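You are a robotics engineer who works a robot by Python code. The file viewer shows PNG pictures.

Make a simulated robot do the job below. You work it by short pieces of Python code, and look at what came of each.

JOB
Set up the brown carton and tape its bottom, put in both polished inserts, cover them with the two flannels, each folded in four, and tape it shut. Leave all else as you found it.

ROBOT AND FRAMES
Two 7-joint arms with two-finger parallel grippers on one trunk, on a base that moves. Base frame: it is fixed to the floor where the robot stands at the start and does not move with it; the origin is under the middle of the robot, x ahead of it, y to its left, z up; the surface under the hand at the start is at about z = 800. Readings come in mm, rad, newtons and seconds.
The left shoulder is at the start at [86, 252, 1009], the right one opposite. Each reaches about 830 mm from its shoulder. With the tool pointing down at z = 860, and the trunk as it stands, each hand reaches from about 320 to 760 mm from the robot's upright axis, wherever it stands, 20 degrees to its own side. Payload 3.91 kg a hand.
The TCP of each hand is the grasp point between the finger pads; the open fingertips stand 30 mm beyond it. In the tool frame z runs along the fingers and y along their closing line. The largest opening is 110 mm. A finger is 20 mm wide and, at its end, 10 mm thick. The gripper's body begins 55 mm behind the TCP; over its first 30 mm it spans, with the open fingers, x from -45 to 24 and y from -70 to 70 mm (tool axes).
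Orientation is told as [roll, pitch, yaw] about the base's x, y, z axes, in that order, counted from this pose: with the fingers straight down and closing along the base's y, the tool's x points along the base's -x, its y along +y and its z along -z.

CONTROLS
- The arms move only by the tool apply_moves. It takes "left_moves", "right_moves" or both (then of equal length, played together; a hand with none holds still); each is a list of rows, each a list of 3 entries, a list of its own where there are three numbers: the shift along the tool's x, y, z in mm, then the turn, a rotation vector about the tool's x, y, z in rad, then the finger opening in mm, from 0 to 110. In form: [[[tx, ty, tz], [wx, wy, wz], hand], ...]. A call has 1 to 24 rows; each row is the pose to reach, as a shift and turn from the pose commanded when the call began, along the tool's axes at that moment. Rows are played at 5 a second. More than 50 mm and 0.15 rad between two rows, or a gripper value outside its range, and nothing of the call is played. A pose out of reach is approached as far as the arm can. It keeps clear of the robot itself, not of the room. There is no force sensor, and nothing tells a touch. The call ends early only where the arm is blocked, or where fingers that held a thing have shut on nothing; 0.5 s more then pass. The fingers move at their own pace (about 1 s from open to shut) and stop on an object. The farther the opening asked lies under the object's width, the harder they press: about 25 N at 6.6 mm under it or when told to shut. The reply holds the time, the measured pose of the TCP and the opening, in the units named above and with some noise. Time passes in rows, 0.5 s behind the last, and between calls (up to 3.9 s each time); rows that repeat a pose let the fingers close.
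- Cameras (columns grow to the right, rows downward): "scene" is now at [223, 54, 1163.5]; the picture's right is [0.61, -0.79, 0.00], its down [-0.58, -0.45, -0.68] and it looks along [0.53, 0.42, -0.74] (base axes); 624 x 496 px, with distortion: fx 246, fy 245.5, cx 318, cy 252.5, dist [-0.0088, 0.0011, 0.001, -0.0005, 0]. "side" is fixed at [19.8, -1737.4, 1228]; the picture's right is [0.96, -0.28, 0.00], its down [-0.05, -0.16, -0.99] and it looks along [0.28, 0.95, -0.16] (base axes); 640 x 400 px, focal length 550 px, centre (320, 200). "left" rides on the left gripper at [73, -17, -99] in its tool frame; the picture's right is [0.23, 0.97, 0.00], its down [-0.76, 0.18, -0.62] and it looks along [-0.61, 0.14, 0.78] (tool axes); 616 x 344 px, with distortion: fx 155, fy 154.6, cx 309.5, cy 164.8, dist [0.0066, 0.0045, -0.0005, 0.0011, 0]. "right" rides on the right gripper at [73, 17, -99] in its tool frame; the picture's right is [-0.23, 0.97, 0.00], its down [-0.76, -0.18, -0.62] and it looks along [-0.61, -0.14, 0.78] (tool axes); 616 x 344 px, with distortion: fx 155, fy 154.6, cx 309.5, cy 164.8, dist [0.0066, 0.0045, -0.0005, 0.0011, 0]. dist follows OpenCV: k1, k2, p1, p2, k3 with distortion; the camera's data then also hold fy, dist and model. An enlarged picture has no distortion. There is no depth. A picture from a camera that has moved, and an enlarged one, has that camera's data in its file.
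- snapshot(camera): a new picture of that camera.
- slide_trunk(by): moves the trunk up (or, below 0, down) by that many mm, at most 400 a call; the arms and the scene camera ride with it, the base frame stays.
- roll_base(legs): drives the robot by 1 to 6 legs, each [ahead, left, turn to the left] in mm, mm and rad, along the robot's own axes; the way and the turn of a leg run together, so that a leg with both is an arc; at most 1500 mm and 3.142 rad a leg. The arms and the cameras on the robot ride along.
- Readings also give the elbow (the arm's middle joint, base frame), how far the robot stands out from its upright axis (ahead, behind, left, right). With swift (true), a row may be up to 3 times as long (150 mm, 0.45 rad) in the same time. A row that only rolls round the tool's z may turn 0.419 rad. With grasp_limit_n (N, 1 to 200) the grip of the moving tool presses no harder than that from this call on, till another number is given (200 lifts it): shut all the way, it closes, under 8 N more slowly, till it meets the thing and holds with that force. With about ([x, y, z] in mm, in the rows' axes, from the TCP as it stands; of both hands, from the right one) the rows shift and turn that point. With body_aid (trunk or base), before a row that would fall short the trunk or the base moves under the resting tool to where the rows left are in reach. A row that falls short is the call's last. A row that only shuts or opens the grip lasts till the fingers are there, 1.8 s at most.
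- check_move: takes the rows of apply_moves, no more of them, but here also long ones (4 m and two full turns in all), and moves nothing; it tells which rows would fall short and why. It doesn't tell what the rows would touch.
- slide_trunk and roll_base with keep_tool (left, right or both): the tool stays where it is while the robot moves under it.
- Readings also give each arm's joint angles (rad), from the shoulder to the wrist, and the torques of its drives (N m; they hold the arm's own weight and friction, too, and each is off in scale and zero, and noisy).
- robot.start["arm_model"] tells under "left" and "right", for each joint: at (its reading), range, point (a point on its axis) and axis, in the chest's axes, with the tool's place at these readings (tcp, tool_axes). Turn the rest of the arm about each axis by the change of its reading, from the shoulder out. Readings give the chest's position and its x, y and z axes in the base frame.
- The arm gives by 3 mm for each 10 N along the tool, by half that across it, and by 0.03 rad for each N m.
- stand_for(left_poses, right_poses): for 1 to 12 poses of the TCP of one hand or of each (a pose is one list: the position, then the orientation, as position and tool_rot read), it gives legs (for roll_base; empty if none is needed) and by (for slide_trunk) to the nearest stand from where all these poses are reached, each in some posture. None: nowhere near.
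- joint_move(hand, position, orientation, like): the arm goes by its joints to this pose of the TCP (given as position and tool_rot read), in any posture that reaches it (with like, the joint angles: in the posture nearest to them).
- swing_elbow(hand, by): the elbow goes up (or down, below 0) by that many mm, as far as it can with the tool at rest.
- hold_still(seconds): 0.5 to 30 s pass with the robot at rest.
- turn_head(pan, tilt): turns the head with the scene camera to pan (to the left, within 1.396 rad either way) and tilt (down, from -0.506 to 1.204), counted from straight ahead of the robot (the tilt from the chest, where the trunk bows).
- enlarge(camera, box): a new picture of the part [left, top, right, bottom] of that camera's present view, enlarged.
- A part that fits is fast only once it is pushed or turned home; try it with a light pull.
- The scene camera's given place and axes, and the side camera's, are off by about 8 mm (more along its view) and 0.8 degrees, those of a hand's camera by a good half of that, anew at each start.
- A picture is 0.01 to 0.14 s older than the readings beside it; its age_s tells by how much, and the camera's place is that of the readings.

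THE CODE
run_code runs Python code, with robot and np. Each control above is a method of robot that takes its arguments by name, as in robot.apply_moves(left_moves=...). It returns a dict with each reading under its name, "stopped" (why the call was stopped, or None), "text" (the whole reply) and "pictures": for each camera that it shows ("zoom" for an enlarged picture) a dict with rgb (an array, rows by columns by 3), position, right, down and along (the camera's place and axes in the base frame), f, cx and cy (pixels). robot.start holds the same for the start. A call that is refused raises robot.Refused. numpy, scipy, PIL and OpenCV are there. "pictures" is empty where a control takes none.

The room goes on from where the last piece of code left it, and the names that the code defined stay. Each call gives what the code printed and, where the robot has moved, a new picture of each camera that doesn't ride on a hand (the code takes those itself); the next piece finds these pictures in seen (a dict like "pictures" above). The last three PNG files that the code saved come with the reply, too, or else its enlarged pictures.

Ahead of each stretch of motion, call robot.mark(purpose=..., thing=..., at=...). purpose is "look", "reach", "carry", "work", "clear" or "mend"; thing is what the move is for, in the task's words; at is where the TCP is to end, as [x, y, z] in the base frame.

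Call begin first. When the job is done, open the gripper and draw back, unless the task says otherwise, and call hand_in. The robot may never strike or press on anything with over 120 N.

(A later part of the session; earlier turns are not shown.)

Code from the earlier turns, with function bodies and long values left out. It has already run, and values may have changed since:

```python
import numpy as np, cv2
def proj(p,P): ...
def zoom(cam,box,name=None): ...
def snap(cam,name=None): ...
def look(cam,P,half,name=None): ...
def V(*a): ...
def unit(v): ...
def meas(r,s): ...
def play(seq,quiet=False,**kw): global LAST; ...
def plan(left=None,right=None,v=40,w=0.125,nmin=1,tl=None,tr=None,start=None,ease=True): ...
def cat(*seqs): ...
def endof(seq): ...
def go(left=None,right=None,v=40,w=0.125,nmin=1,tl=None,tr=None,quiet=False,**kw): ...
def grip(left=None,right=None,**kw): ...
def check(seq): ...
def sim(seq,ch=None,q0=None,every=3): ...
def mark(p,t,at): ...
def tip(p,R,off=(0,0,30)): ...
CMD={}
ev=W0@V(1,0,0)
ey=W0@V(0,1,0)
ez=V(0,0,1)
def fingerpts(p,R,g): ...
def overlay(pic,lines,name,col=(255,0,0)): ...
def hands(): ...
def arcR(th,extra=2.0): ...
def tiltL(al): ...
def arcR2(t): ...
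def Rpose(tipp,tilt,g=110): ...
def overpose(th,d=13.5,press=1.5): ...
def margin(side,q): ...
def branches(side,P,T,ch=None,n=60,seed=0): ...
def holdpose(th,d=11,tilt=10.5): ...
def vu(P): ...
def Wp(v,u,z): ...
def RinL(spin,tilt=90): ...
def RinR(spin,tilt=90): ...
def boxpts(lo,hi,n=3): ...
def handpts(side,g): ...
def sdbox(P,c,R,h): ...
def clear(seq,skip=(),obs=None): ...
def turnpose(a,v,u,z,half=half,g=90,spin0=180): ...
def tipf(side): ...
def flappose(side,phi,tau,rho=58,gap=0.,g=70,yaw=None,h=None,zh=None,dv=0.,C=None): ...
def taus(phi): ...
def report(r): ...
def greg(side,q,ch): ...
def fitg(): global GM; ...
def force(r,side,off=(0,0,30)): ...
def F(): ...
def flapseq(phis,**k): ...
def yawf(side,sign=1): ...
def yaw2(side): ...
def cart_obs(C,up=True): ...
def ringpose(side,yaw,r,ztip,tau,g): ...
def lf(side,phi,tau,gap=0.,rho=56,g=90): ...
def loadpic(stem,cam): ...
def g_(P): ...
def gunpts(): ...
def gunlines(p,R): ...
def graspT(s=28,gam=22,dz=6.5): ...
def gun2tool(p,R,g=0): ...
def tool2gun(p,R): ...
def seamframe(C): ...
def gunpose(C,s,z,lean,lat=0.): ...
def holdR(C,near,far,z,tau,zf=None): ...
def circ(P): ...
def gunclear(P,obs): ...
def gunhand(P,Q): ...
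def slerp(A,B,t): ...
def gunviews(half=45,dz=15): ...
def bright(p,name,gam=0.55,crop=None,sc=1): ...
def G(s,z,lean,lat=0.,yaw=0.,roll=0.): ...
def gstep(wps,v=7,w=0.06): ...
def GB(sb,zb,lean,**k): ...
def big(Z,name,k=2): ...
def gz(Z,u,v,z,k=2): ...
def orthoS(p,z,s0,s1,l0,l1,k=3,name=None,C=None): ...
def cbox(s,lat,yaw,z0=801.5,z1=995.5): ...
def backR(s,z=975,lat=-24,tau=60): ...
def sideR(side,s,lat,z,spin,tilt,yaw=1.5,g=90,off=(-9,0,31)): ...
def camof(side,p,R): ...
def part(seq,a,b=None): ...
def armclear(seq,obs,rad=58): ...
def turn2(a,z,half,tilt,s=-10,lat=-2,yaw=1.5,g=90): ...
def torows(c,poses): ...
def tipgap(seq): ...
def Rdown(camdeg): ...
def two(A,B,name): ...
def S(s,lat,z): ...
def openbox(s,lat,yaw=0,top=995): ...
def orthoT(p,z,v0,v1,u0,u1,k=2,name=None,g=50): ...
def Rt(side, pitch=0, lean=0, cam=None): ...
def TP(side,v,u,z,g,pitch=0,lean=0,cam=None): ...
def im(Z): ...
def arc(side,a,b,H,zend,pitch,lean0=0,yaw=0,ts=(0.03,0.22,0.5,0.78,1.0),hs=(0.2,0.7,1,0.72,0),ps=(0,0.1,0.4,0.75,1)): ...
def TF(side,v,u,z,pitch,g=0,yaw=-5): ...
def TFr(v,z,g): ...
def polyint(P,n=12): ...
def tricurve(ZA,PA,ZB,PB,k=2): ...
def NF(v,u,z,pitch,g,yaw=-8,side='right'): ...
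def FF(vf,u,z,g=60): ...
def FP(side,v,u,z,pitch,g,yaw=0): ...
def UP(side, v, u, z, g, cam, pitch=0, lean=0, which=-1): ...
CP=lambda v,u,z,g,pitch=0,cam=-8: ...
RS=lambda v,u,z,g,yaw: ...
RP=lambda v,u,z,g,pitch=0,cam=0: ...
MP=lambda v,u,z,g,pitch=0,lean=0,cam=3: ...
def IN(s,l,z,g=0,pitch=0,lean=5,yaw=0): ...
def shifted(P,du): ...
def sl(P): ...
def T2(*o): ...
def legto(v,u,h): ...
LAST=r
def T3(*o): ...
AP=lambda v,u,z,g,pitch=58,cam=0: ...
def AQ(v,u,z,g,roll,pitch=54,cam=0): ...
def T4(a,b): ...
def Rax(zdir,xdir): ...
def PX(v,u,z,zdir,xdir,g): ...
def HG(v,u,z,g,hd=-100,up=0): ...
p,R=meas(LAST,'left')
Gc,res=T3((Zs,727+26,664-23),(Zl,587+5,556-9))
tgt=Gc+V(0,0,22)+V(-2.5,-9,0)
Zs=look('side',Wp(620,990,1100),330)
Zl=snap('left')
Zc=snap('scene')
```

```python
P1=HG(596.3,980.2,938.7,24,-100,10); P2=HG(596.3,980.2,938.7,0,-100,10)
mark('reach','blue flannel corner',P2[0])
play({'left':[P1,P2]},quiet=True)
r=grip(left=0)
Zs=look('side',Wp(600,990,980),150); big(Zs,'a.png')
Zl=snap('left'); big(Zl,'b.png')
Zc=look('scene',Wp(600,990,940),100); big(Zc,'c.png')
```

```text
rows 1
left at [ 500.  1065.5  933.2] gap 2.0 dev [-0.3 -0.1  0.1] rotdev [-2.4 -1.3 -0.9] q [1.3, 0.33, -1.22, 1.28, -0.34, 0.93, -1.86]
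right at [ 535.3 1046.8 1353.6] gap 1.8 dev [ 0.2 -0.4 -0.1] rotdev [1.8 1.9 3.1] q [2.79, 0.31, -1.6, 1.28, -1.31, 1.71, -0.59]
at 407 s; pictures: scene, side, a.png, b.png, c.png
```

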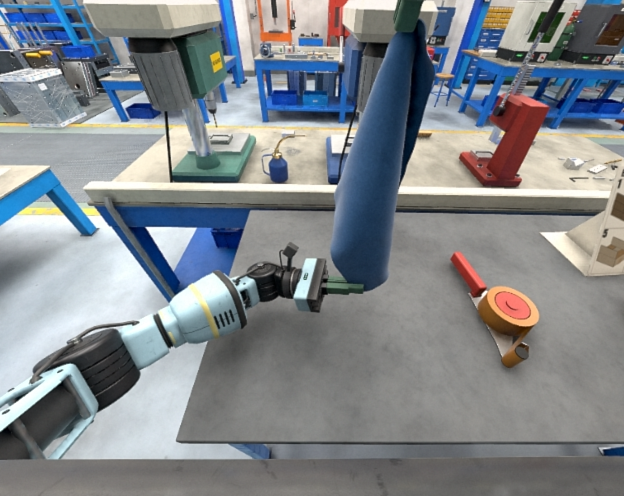

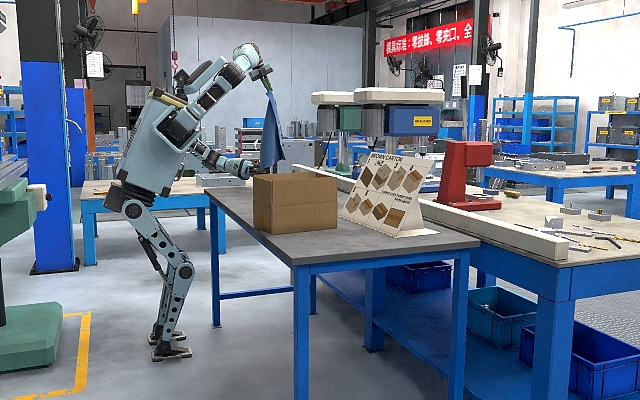

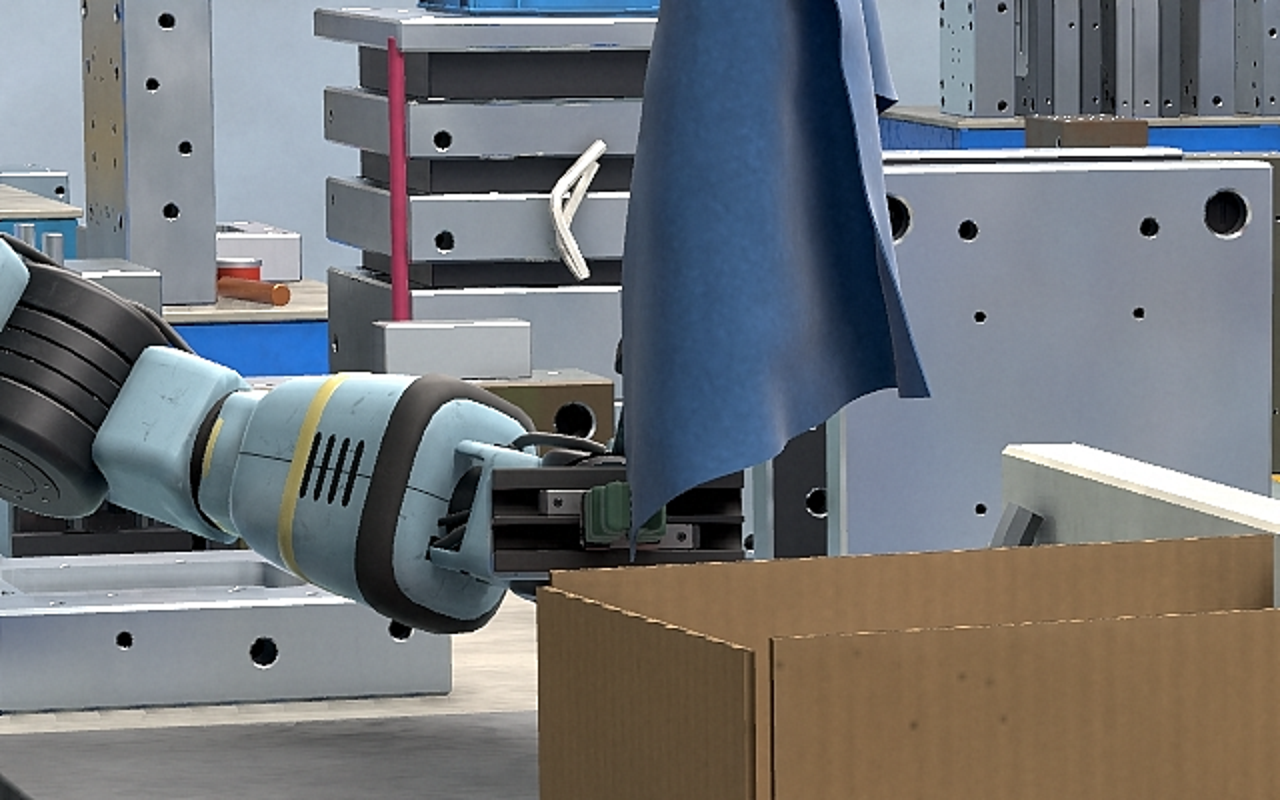

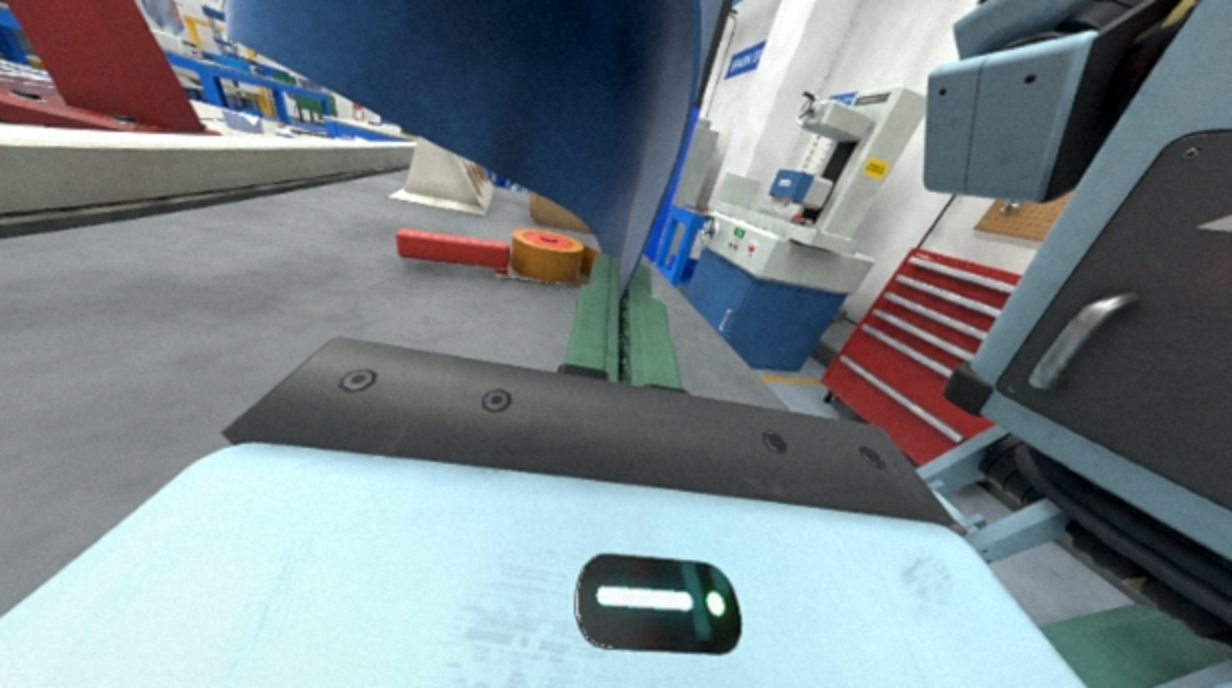

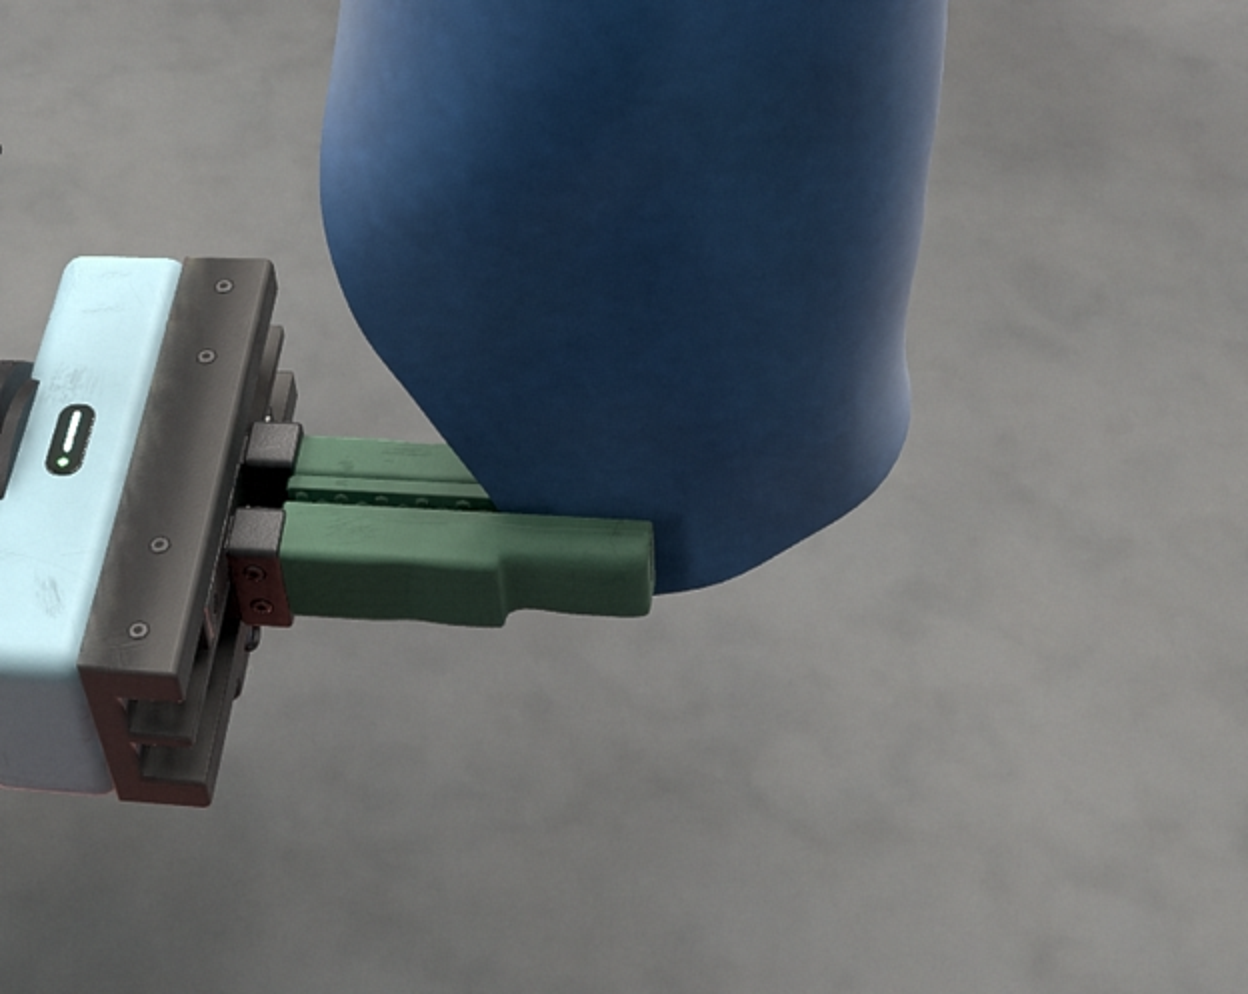

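```python
LW=[PX(610,1130,1030,(0.1,-0.9,-0.3),(0,-0.3,0.9),0),PX(635,1180,1190,(0.35,-0.45,-0.8),(0,-0.85,0.5),0),TP('left',650,1170,1305,0,28,0,-90)]
RW=[PX(640,905,1230,(0.4,0.4,-0.8),(0,0.9,0.45),0),PX(620,910,1060,(0.2,0.85,-0.4),(0,0.4,0.9),0),HG(625,1030,950,0,88,5)]
seq=plan(left=LW,right=RW,v=40,w=0.12,tl=[1,2,3],tr=[1,2,3])
print(len(seq['left']))
sim(seq,every=3); clear(seq,obs={'table':(Wp(690,600,781.5),np.array([ev,ey,ez]).T,V(335,725,20))})
tipf=lambda P:P[0]+P[1][:,2]*20
print([round(float(np.linalg.norm(tipf(a)-tipf(b)))) for a,b in zip(seq['left'],seq['right'])])
check(seq)
```

```text
18
left 0 p [ 498. 1087.  941.] err 0 0.00 [1.3, 0.41, -1.21, 1.38, -0.38, 0.86, -1.79] elbow [ 272. 1472.  960.] wrist [ 506. 1275.  917.]
left 3 p [ 491. 1184. 1000.] err 0 0.00 [1.52, 0.79, -1.3, 1.77, -0.58, 0.63, -1.39] elbow [ 241. 1579. 1044.] wrist [ 469. 1371. 1028.]
left 6 p [ 492. 1227. 1075.] err 0 0.00 [1.96, 0.94, -1.51, 1.94, -0.96, 0.62, -0.79] elbow [ 230. 1612. 1149.] wrist [ 444. 1390. 1159.]
left 9 p [ 498. 1244. 1154.] err 0 0.00 [2.25, 0.87, -1.48, 1.92, -1.24, 0.96, -0.4] elbow [ 240. 1598. 1215.] wrist [ 432. 1366. 1284.]
left 12 p [ 506. 1250. 1234.] err 0 0.00 [2.43, 0.69, -1.4, 1.74, -1.34, 1.38, -0.34] elbow [ 266. 1552. 1274.] wrist [ 427. 1318. 1393.]
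left 15 p [ 514. 1238. 1308.] err 0 0.00 [2.6, 0.44, -1.41, 1.48, -1.42, 1.7, -0.45] elbow [ 280. 1482. 1335.] wrist [ 427. 1250. 1477.]
left 17 p [ 518. 1226. 1334.] err 0 0.00 [2.66, 0.34, -1.44, 1.35, -1.45, 1.79, -0.53] elbow [ 281. 1447. 1357.] wrist [ 429. 1218. 1501.]
right 0 p [ 536. 1032. 1347.] err 0 0.00 [2.76, 0.37, -1.56, 1.34, -1.33, 1.7, -0.56] elbow [ 329.  768. 1376.] wrist [ 448. 1017. 1515.]
right 3 p [ 537.  965. 1295.] err 0 0.00 [2.56, 0.7, -1.4, 1.63, -1.34, 1.57, -0.48] elbow [ 334.  670. 1305.] wrist [ 459.  907. 1458.]
right 6 p [ 535.  944. 1222.] err 0 0.00 [2.27, 0.93, -1.26, 1.82, -1.29, 1.33, -0.47] elbow [ 322.  611. 1224.] wrist [ 474.  839. 1368.]
right 9 p [ 528.  939. 1140.] err 0 0.00 [1.92, 1.09, -1.16, 1.92, -1.15, 1.03, -0.63] elbow [ 293.  576. 1153.] wrist [ 488.  792. 1255.]
right 12 p [ 524.  939. 1055.] err 0 0.00 [1.52, 1.13, -1.06, 1.88, -0.82, 0.82, -1.08] elbow [ 270.  566. 1091.] wrist [ 506.  763. 1123.]
right 15 p [ 524. 1007.  975.] err 0 0.00 [1.19, 0.85, -0.95, 1.68, -0.58, 0.82, -1.51] elbow [286. 624. 995.] wrist [526. 818. 984.]
right 17 p [ 524. 1054.  947.] err 0 0.00 [1.11, 0.65, -0.9, 1.53, -0.55, 0.89, -1.65] elbow [293. 675. 951.] wrist [535. 865. 931.]
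left {}
right {}
hand-hand 244 8
[390, 372, 358, 345, 330, 312, 294, 281, 276, 279, 290, 309, 331, 350, 365, 379, 392, 398]
left 18 every row is in reach
right 18 every row is in reach
at 407 s; pictures: scene, side
```

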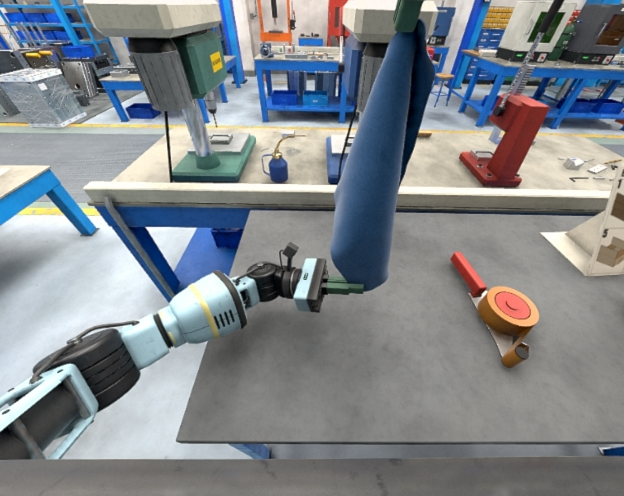

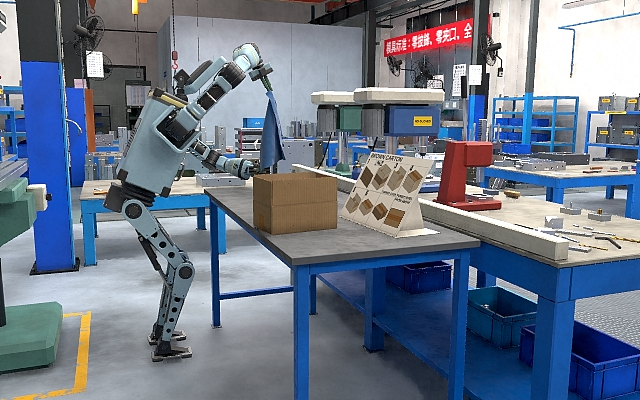

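```python
RW[-1]=HG(632,1060,972,0,88,0)
seq=plan(left=LW,right=RW,v=36,w=0.12,tl=[1,2,3],tr=[1,2,3])
print([round(float(np.linalg.norm(tipf(a)-tipf(b)))) for a,b in zip(seq['left'],seq['right'])])
mark('work','blue flannel',LW[-1][0])
r=play(seq)
Zs=look('side',Wp(620,1100,1100),330); big(Zs,'a.png')
Zl=snap('right'); big(Zl,'b.png')
Zc=snap('scene'); big(Zc,'c.png')
```

```text
[391, 375, 361, 349, 336, 319, 299, 284, 276, 277, 286, 303, 324, 339, 348, 353, 358, 363, 365]
rows 19
left at [ 518.  1225.4 1333. ] gap 2.0 dev [ 0.5 -1.  -0.7] rotdev [1.6 3.9 1.5] q [2.77, 0.34, -1.61, 1.35, -1.33, 1.68, -0.56]
right at [ 527.9 1084.4  971.9] gap 1.8 dev [ 0.3  0.2 -0.1] rotdev [3.5 1.6 1.8] q [1.39, 0.7, -1.22, 1.58, -0.38, 0.72, -1.68]
at 414 s; pictures: scene, side, a.png, b.png, c.png
```

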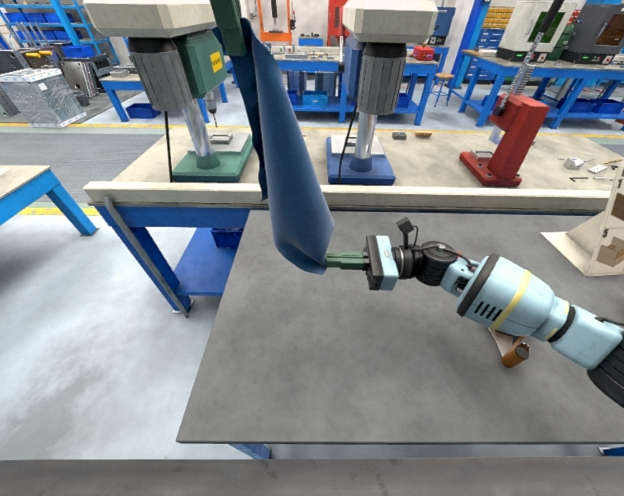

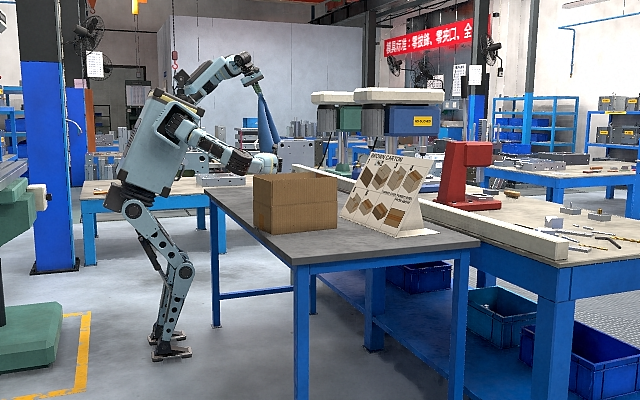

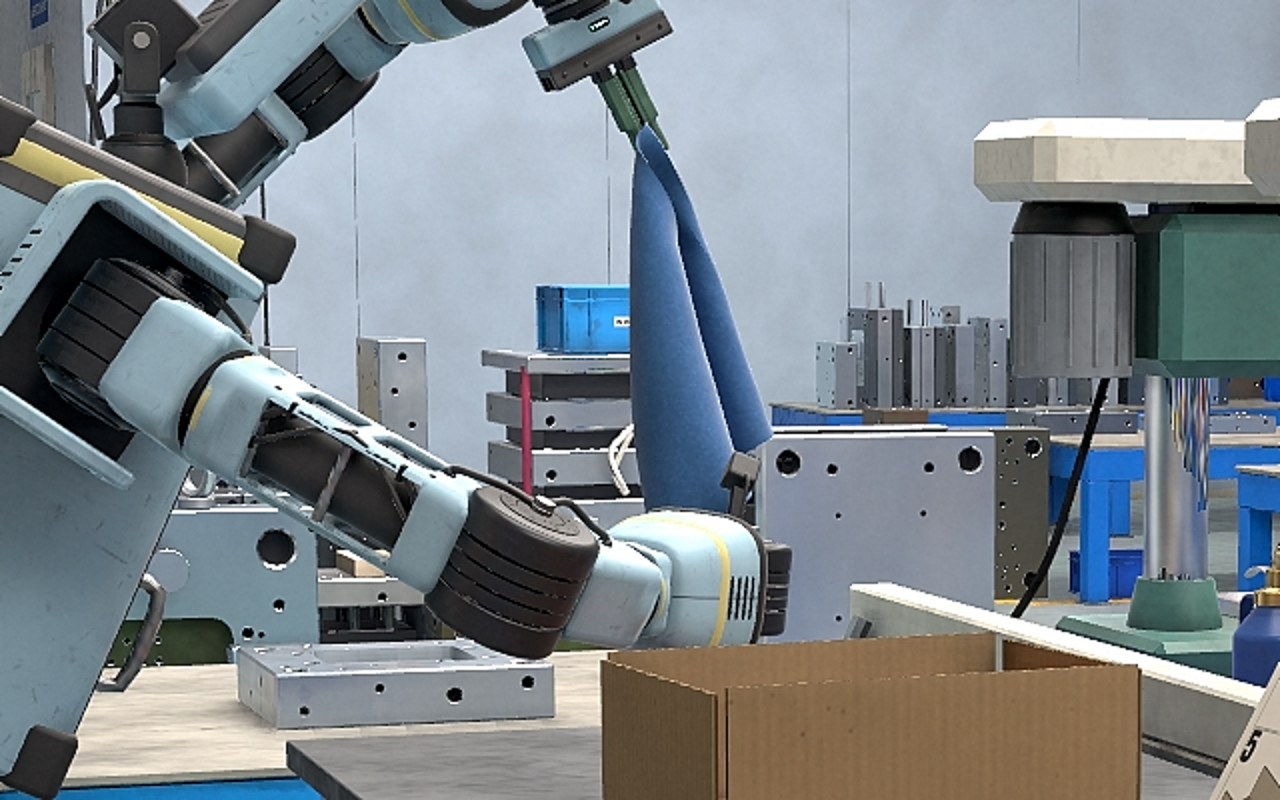

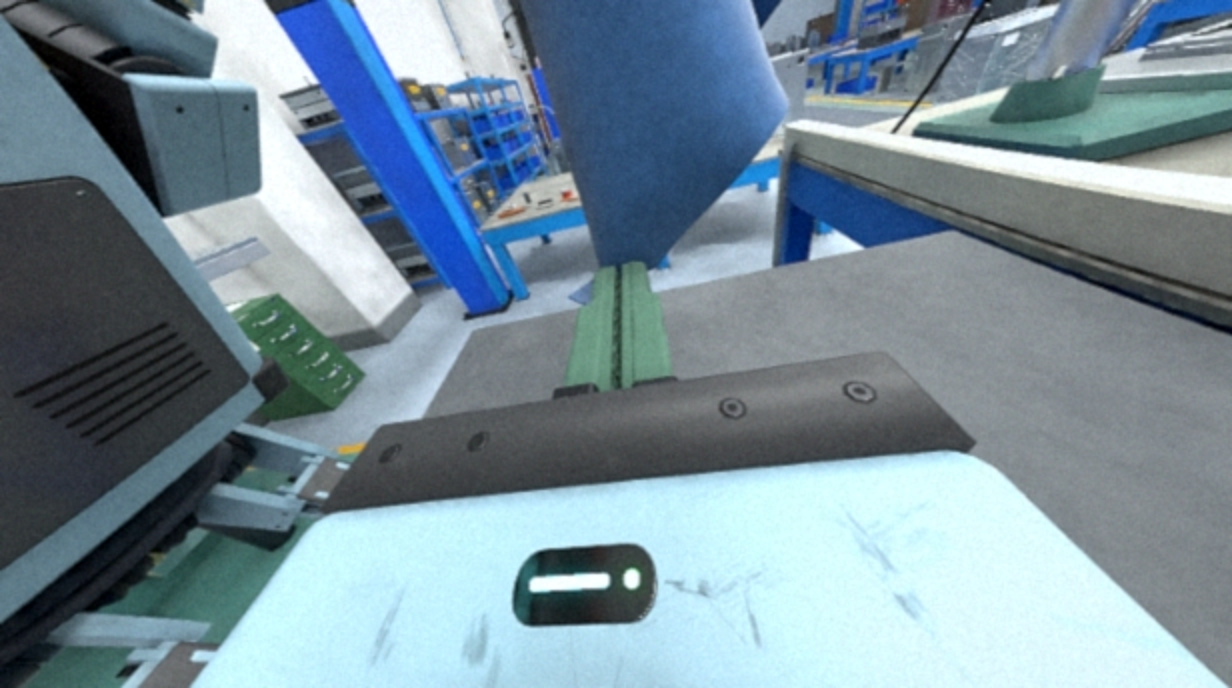

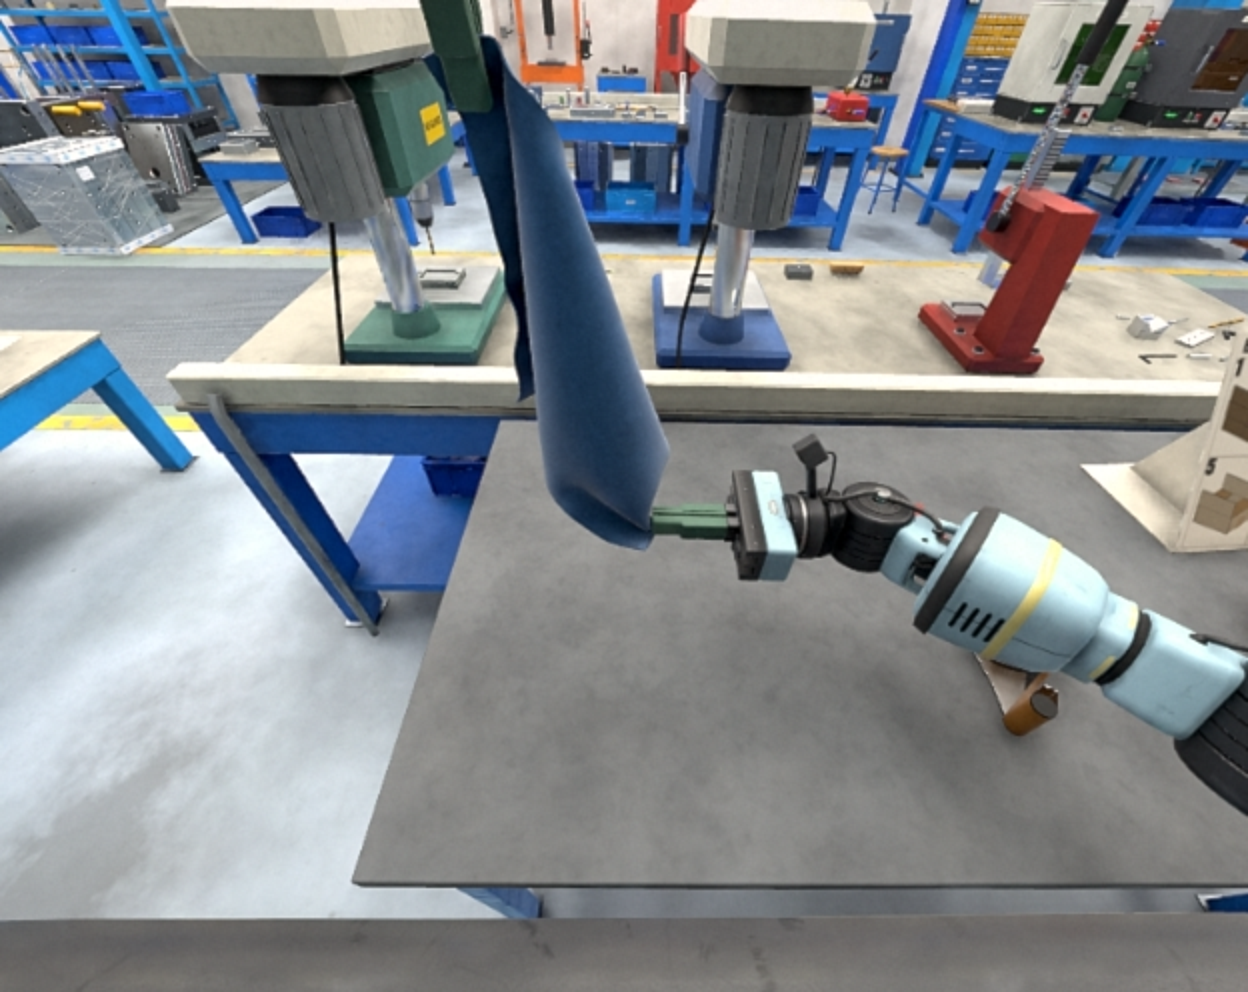

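```python
P1=HG(632,1060,972,25,88,0); P2=HG(630,1035,968,44,88,0); P3=HG(628,1020,965,50,88,0)
mark('clear','blue flannel',P3[0])
r=play({'right':[P1,P1,P2,P3]})
Zs=look('side',Wp(620,1100,1100),330); big(Zs,'a.png')
Zl=snap('right'); big(Zl,'b.png')
Zc=snap('scene'); big(Zc,'c.png')
```

```text
rows 4
left at [ 517.9 1225.8 1333.2] gap 2.0 dev [ 0.4 -0.6 -0.5] rotdev [1.6 3.9 1.5] q [2.77, 0.34, -1.61, 1.35, -1.33, 1.68, -0.56]
right at [ 527.2 1043.8  965.4] gap 50.5 dev [-0.3 -0.2  0.4] rotdev [1.2 1.4 1.8] q [1.34, 0.78, -1.18, 1.59, -0.36, 0.8, -1.7]
at 417 s; pictures: scene, side, a.png, b.png, c.png
```

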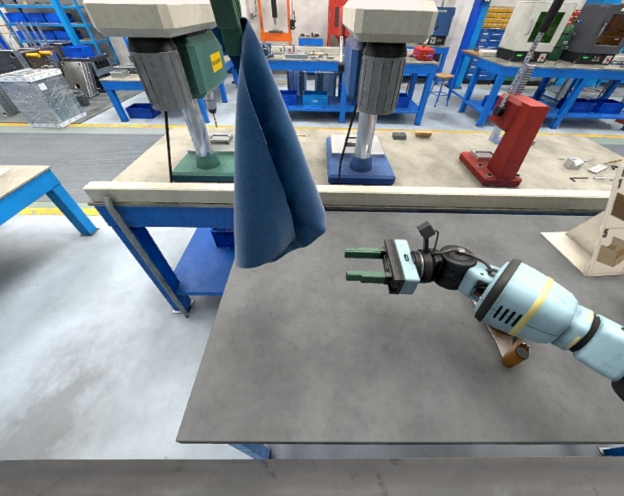

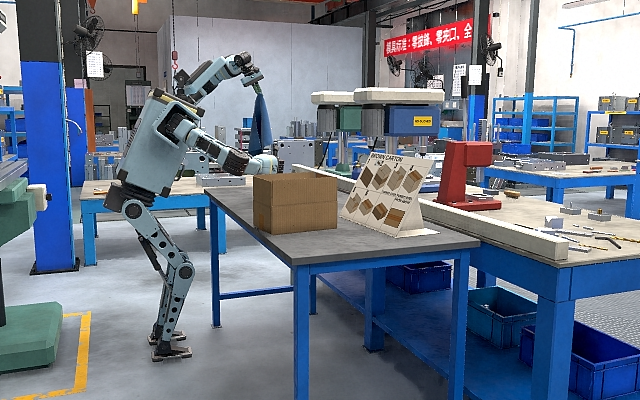

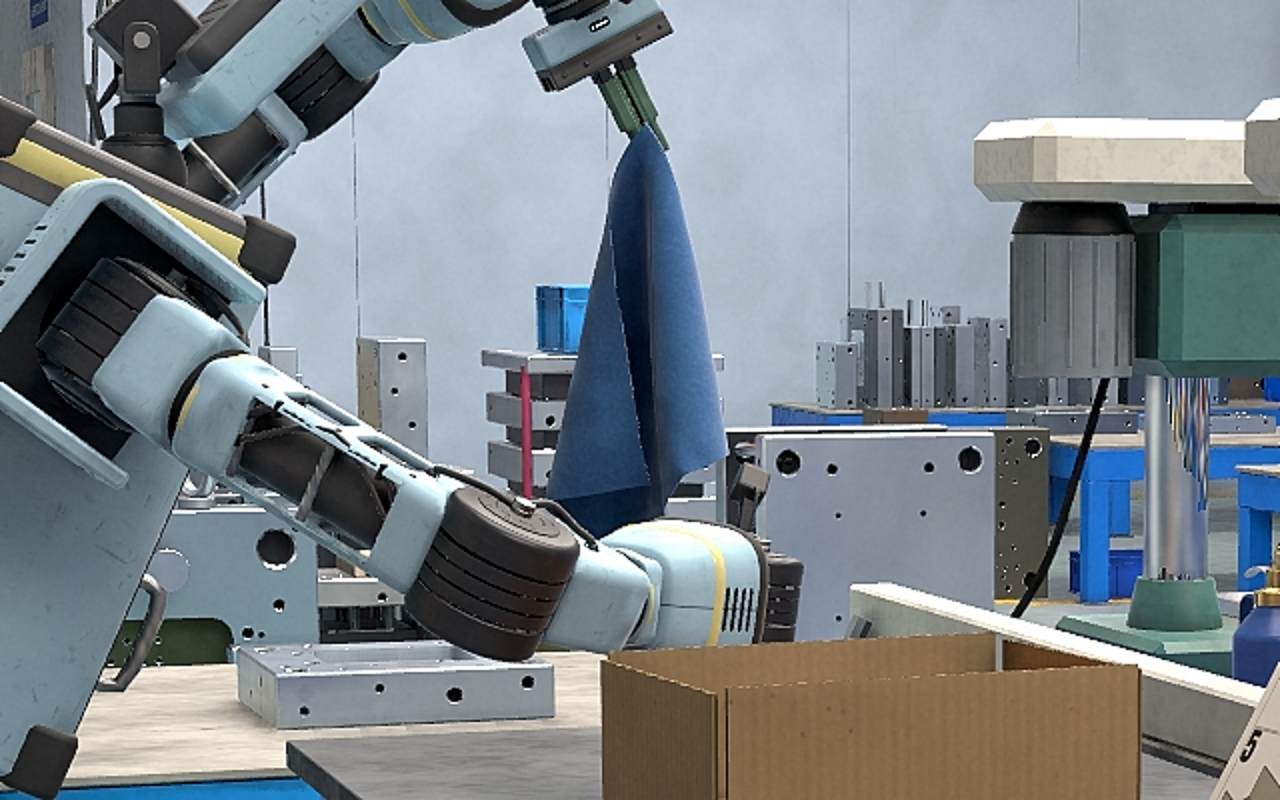

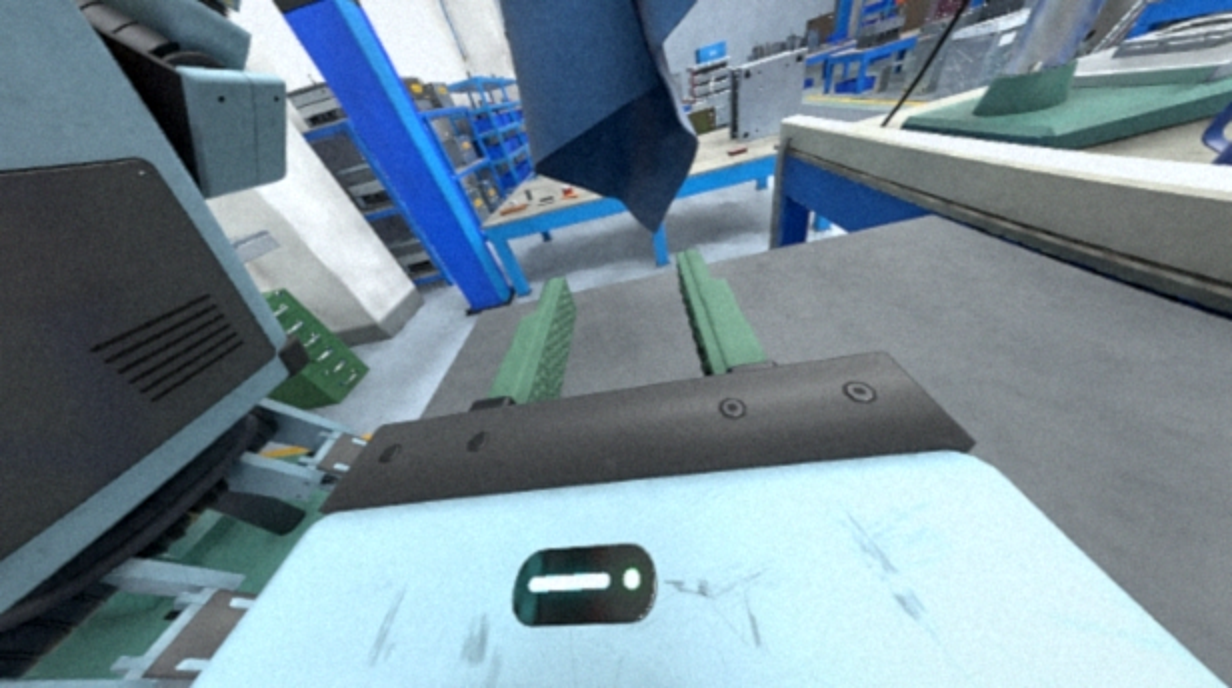

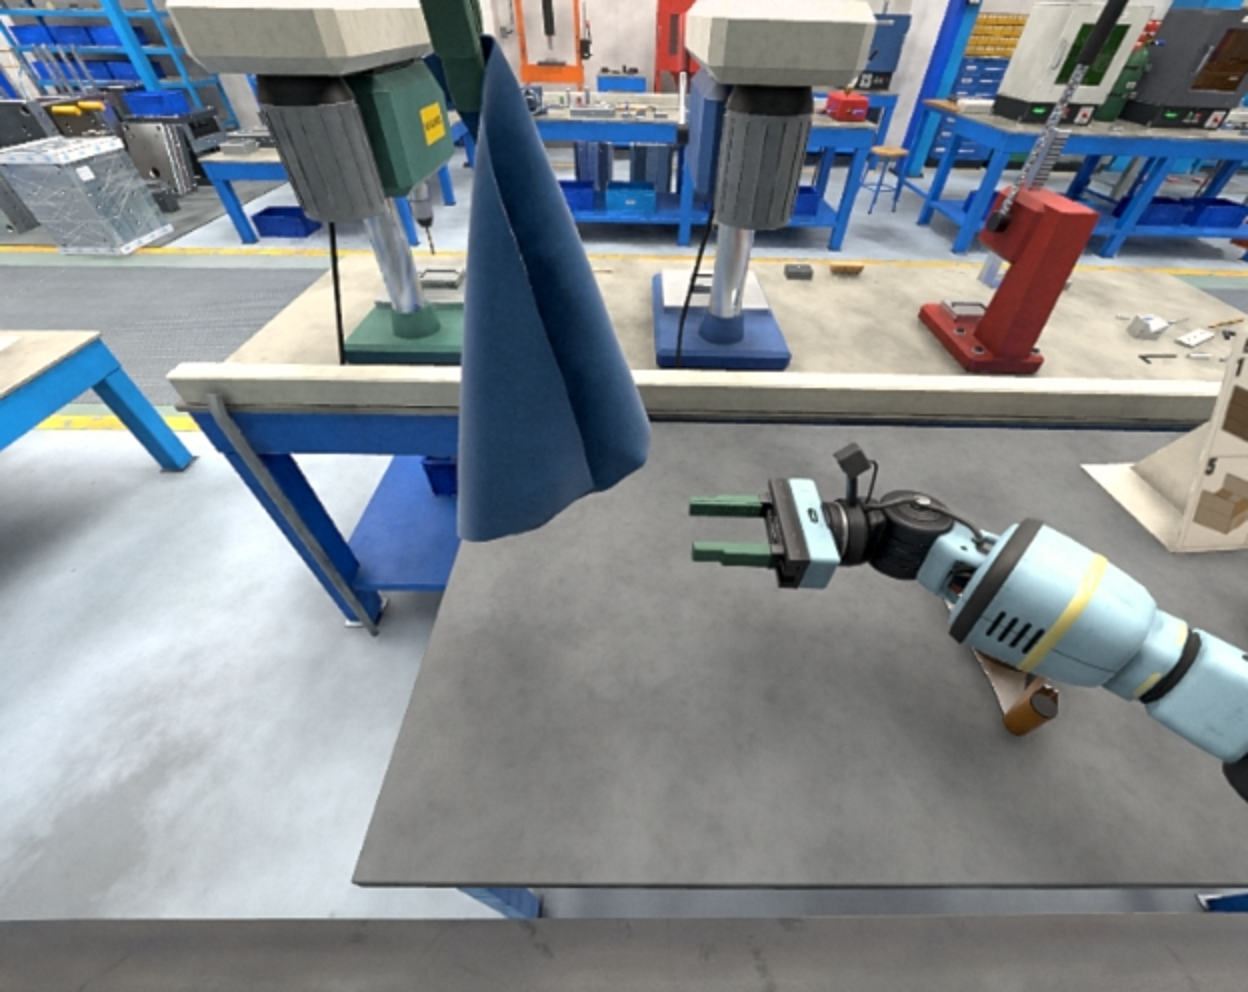

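```python
r=robot.hold_still(seconds=4); LAST=r
Zs=look('side',Wp(640,1150,1080),240); big(Zs,'a.png')
Zr=snap('right'); big(Zr,'b.png')
Zc=look('scene',Wp(640,1150,1080),260); big(Zc,'c.png')
```

```text
at 425 s; pictures: scene, side, a.png, b.png, c.png
```

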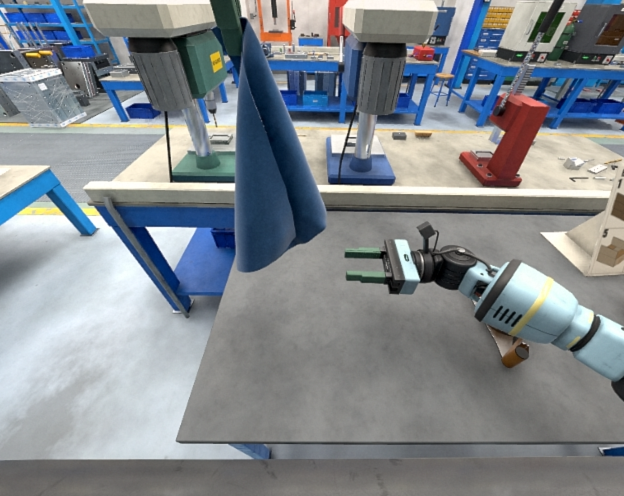

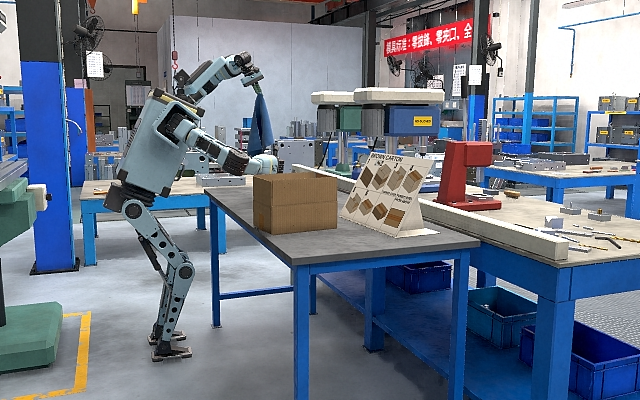

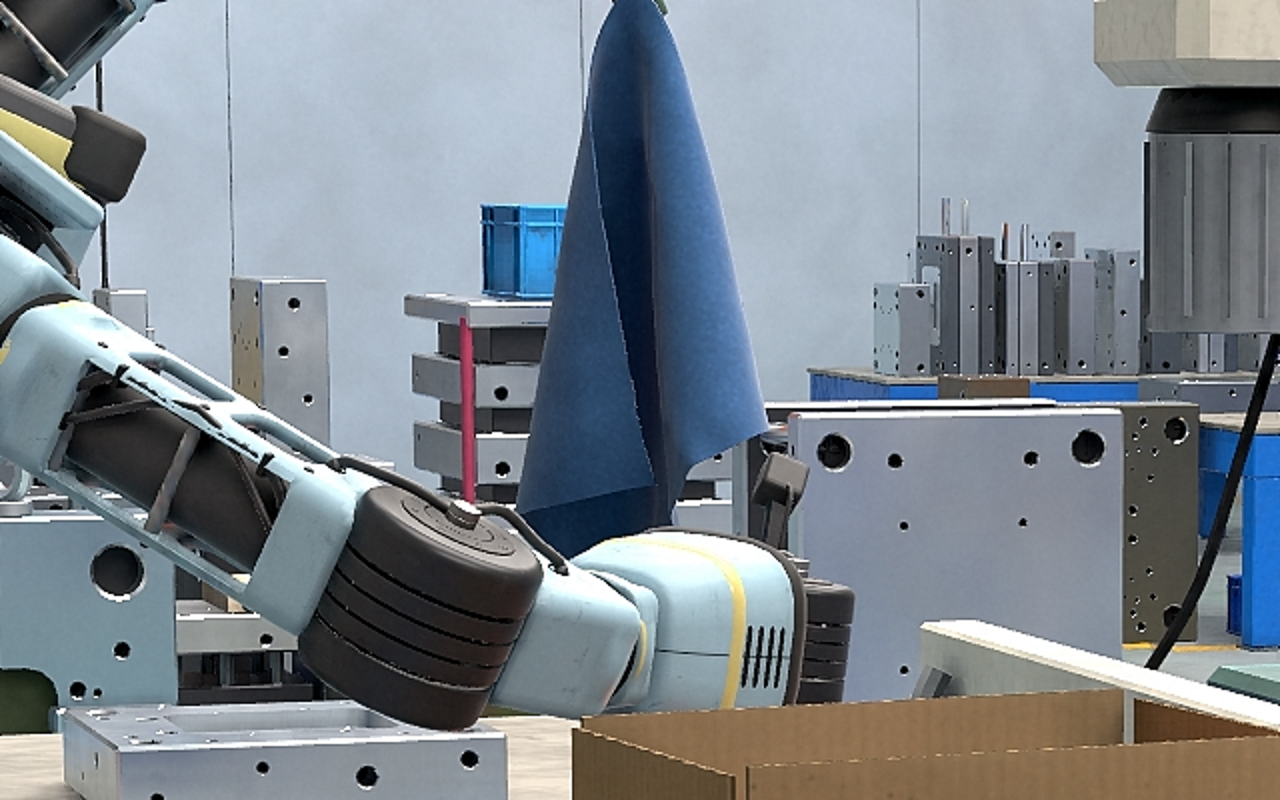

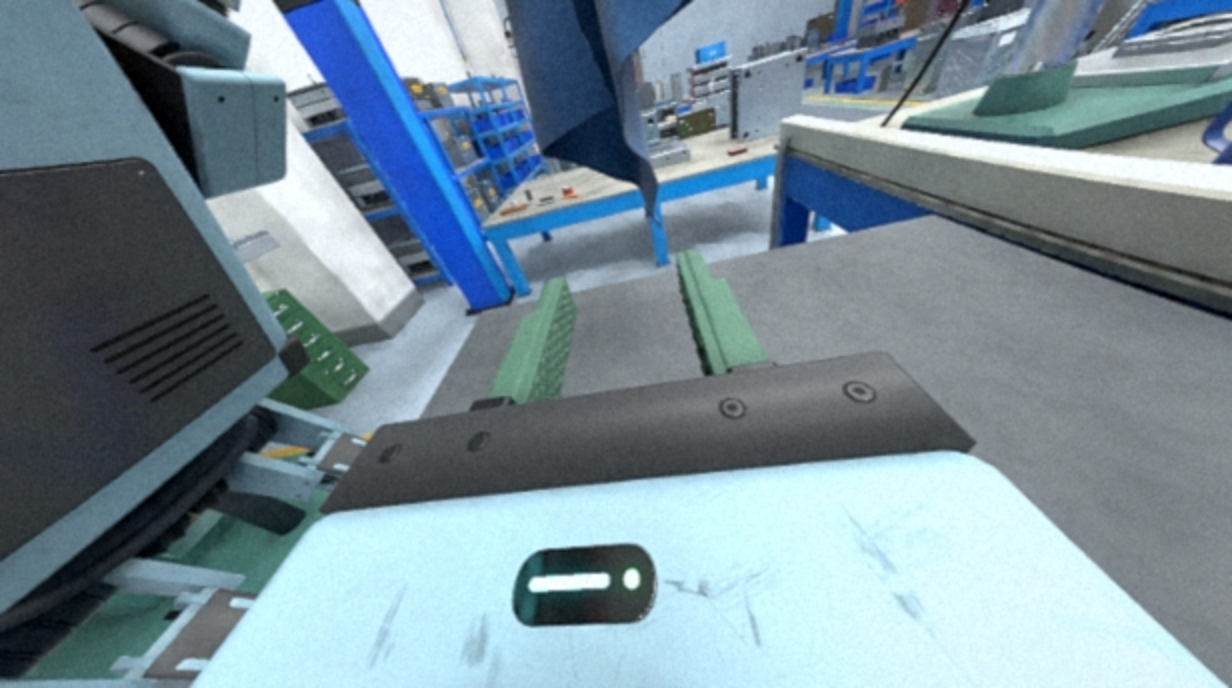

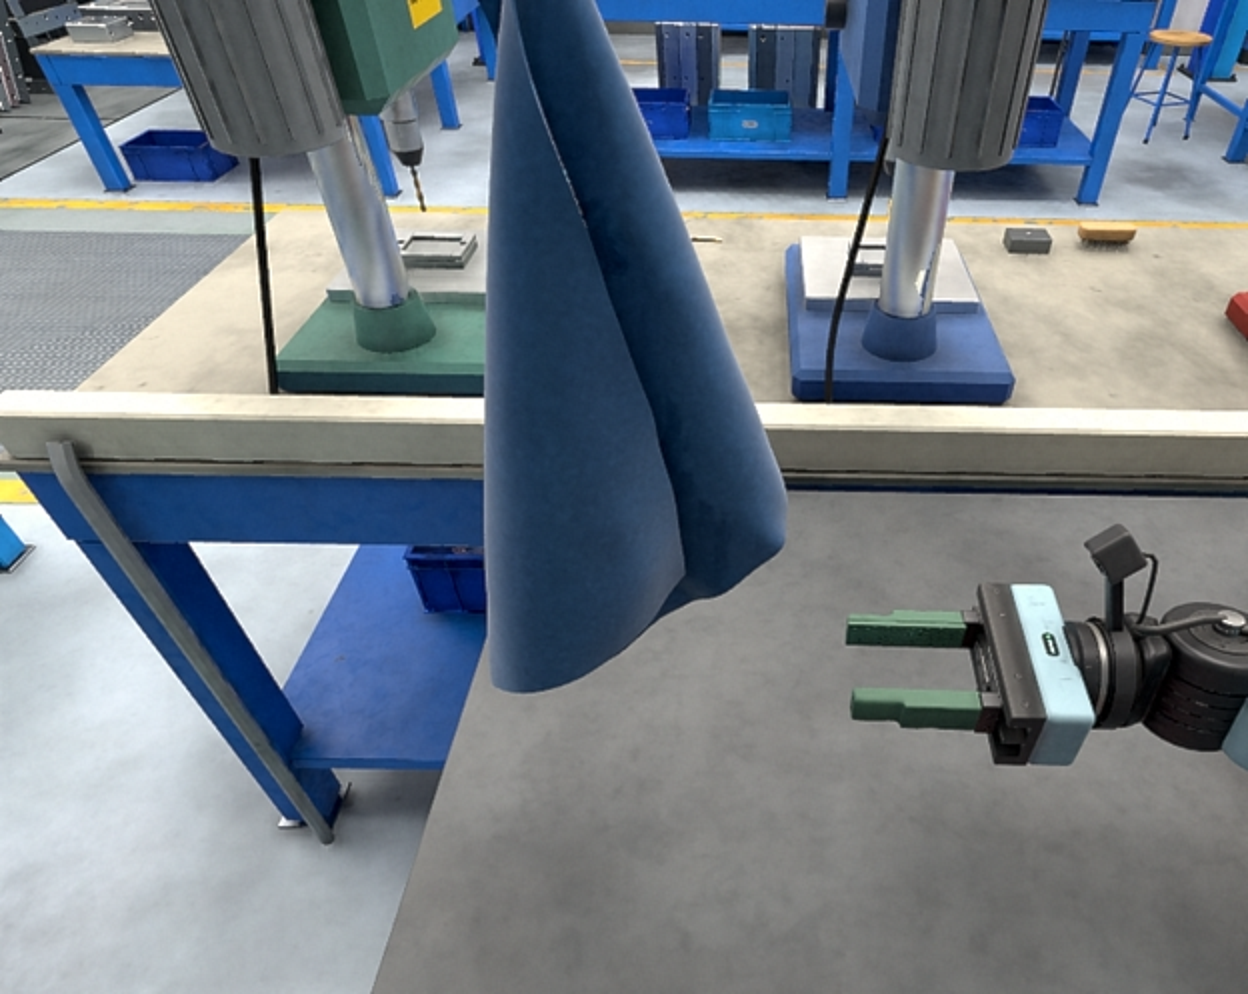

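```python
print('E',T3((Zs,653,486),(Zr,612,104),(Zc,685,576)))
print('E sr',T3((Zs,653,486),(Zc,685,576)), T3((Zr,612,104),(Zc,685,576)))
print('near fold',T3((Zs,518,510),(Zr,541,152),(Zc,510,692)))
print('far lobe',T3((Zs,767,430),(Zc,785,520)))
Z2=look('right',Wp(640,1130,970),130); big(Z2,'b.png')
Z3=look('scene',Wp(640,1130,970),110); big(Z3,'c.png')
Z1=look('side',Wp(640,1130,1000),110); big(Z1,'a.png')
```

```text
E (array([ 638.7, 1121.7, 1029.9]), [1.6, 2.0, 1.4])
E sr (array([ 636.9, 1121. , 1030.6]), [0.7, 0.7]) (array([ 639.8, 1121.4, 1028.9]), [1.4, 1.4])
near fold (array([ 572. , 1209.8, 1009. ]), [5.8, 2.3, 3.8])
far lobe (array([ 680.9, 1061.5, 1054.9]), [15.0, 15.0])
at 425 s; pictures: b.png, c.png, a.png
```

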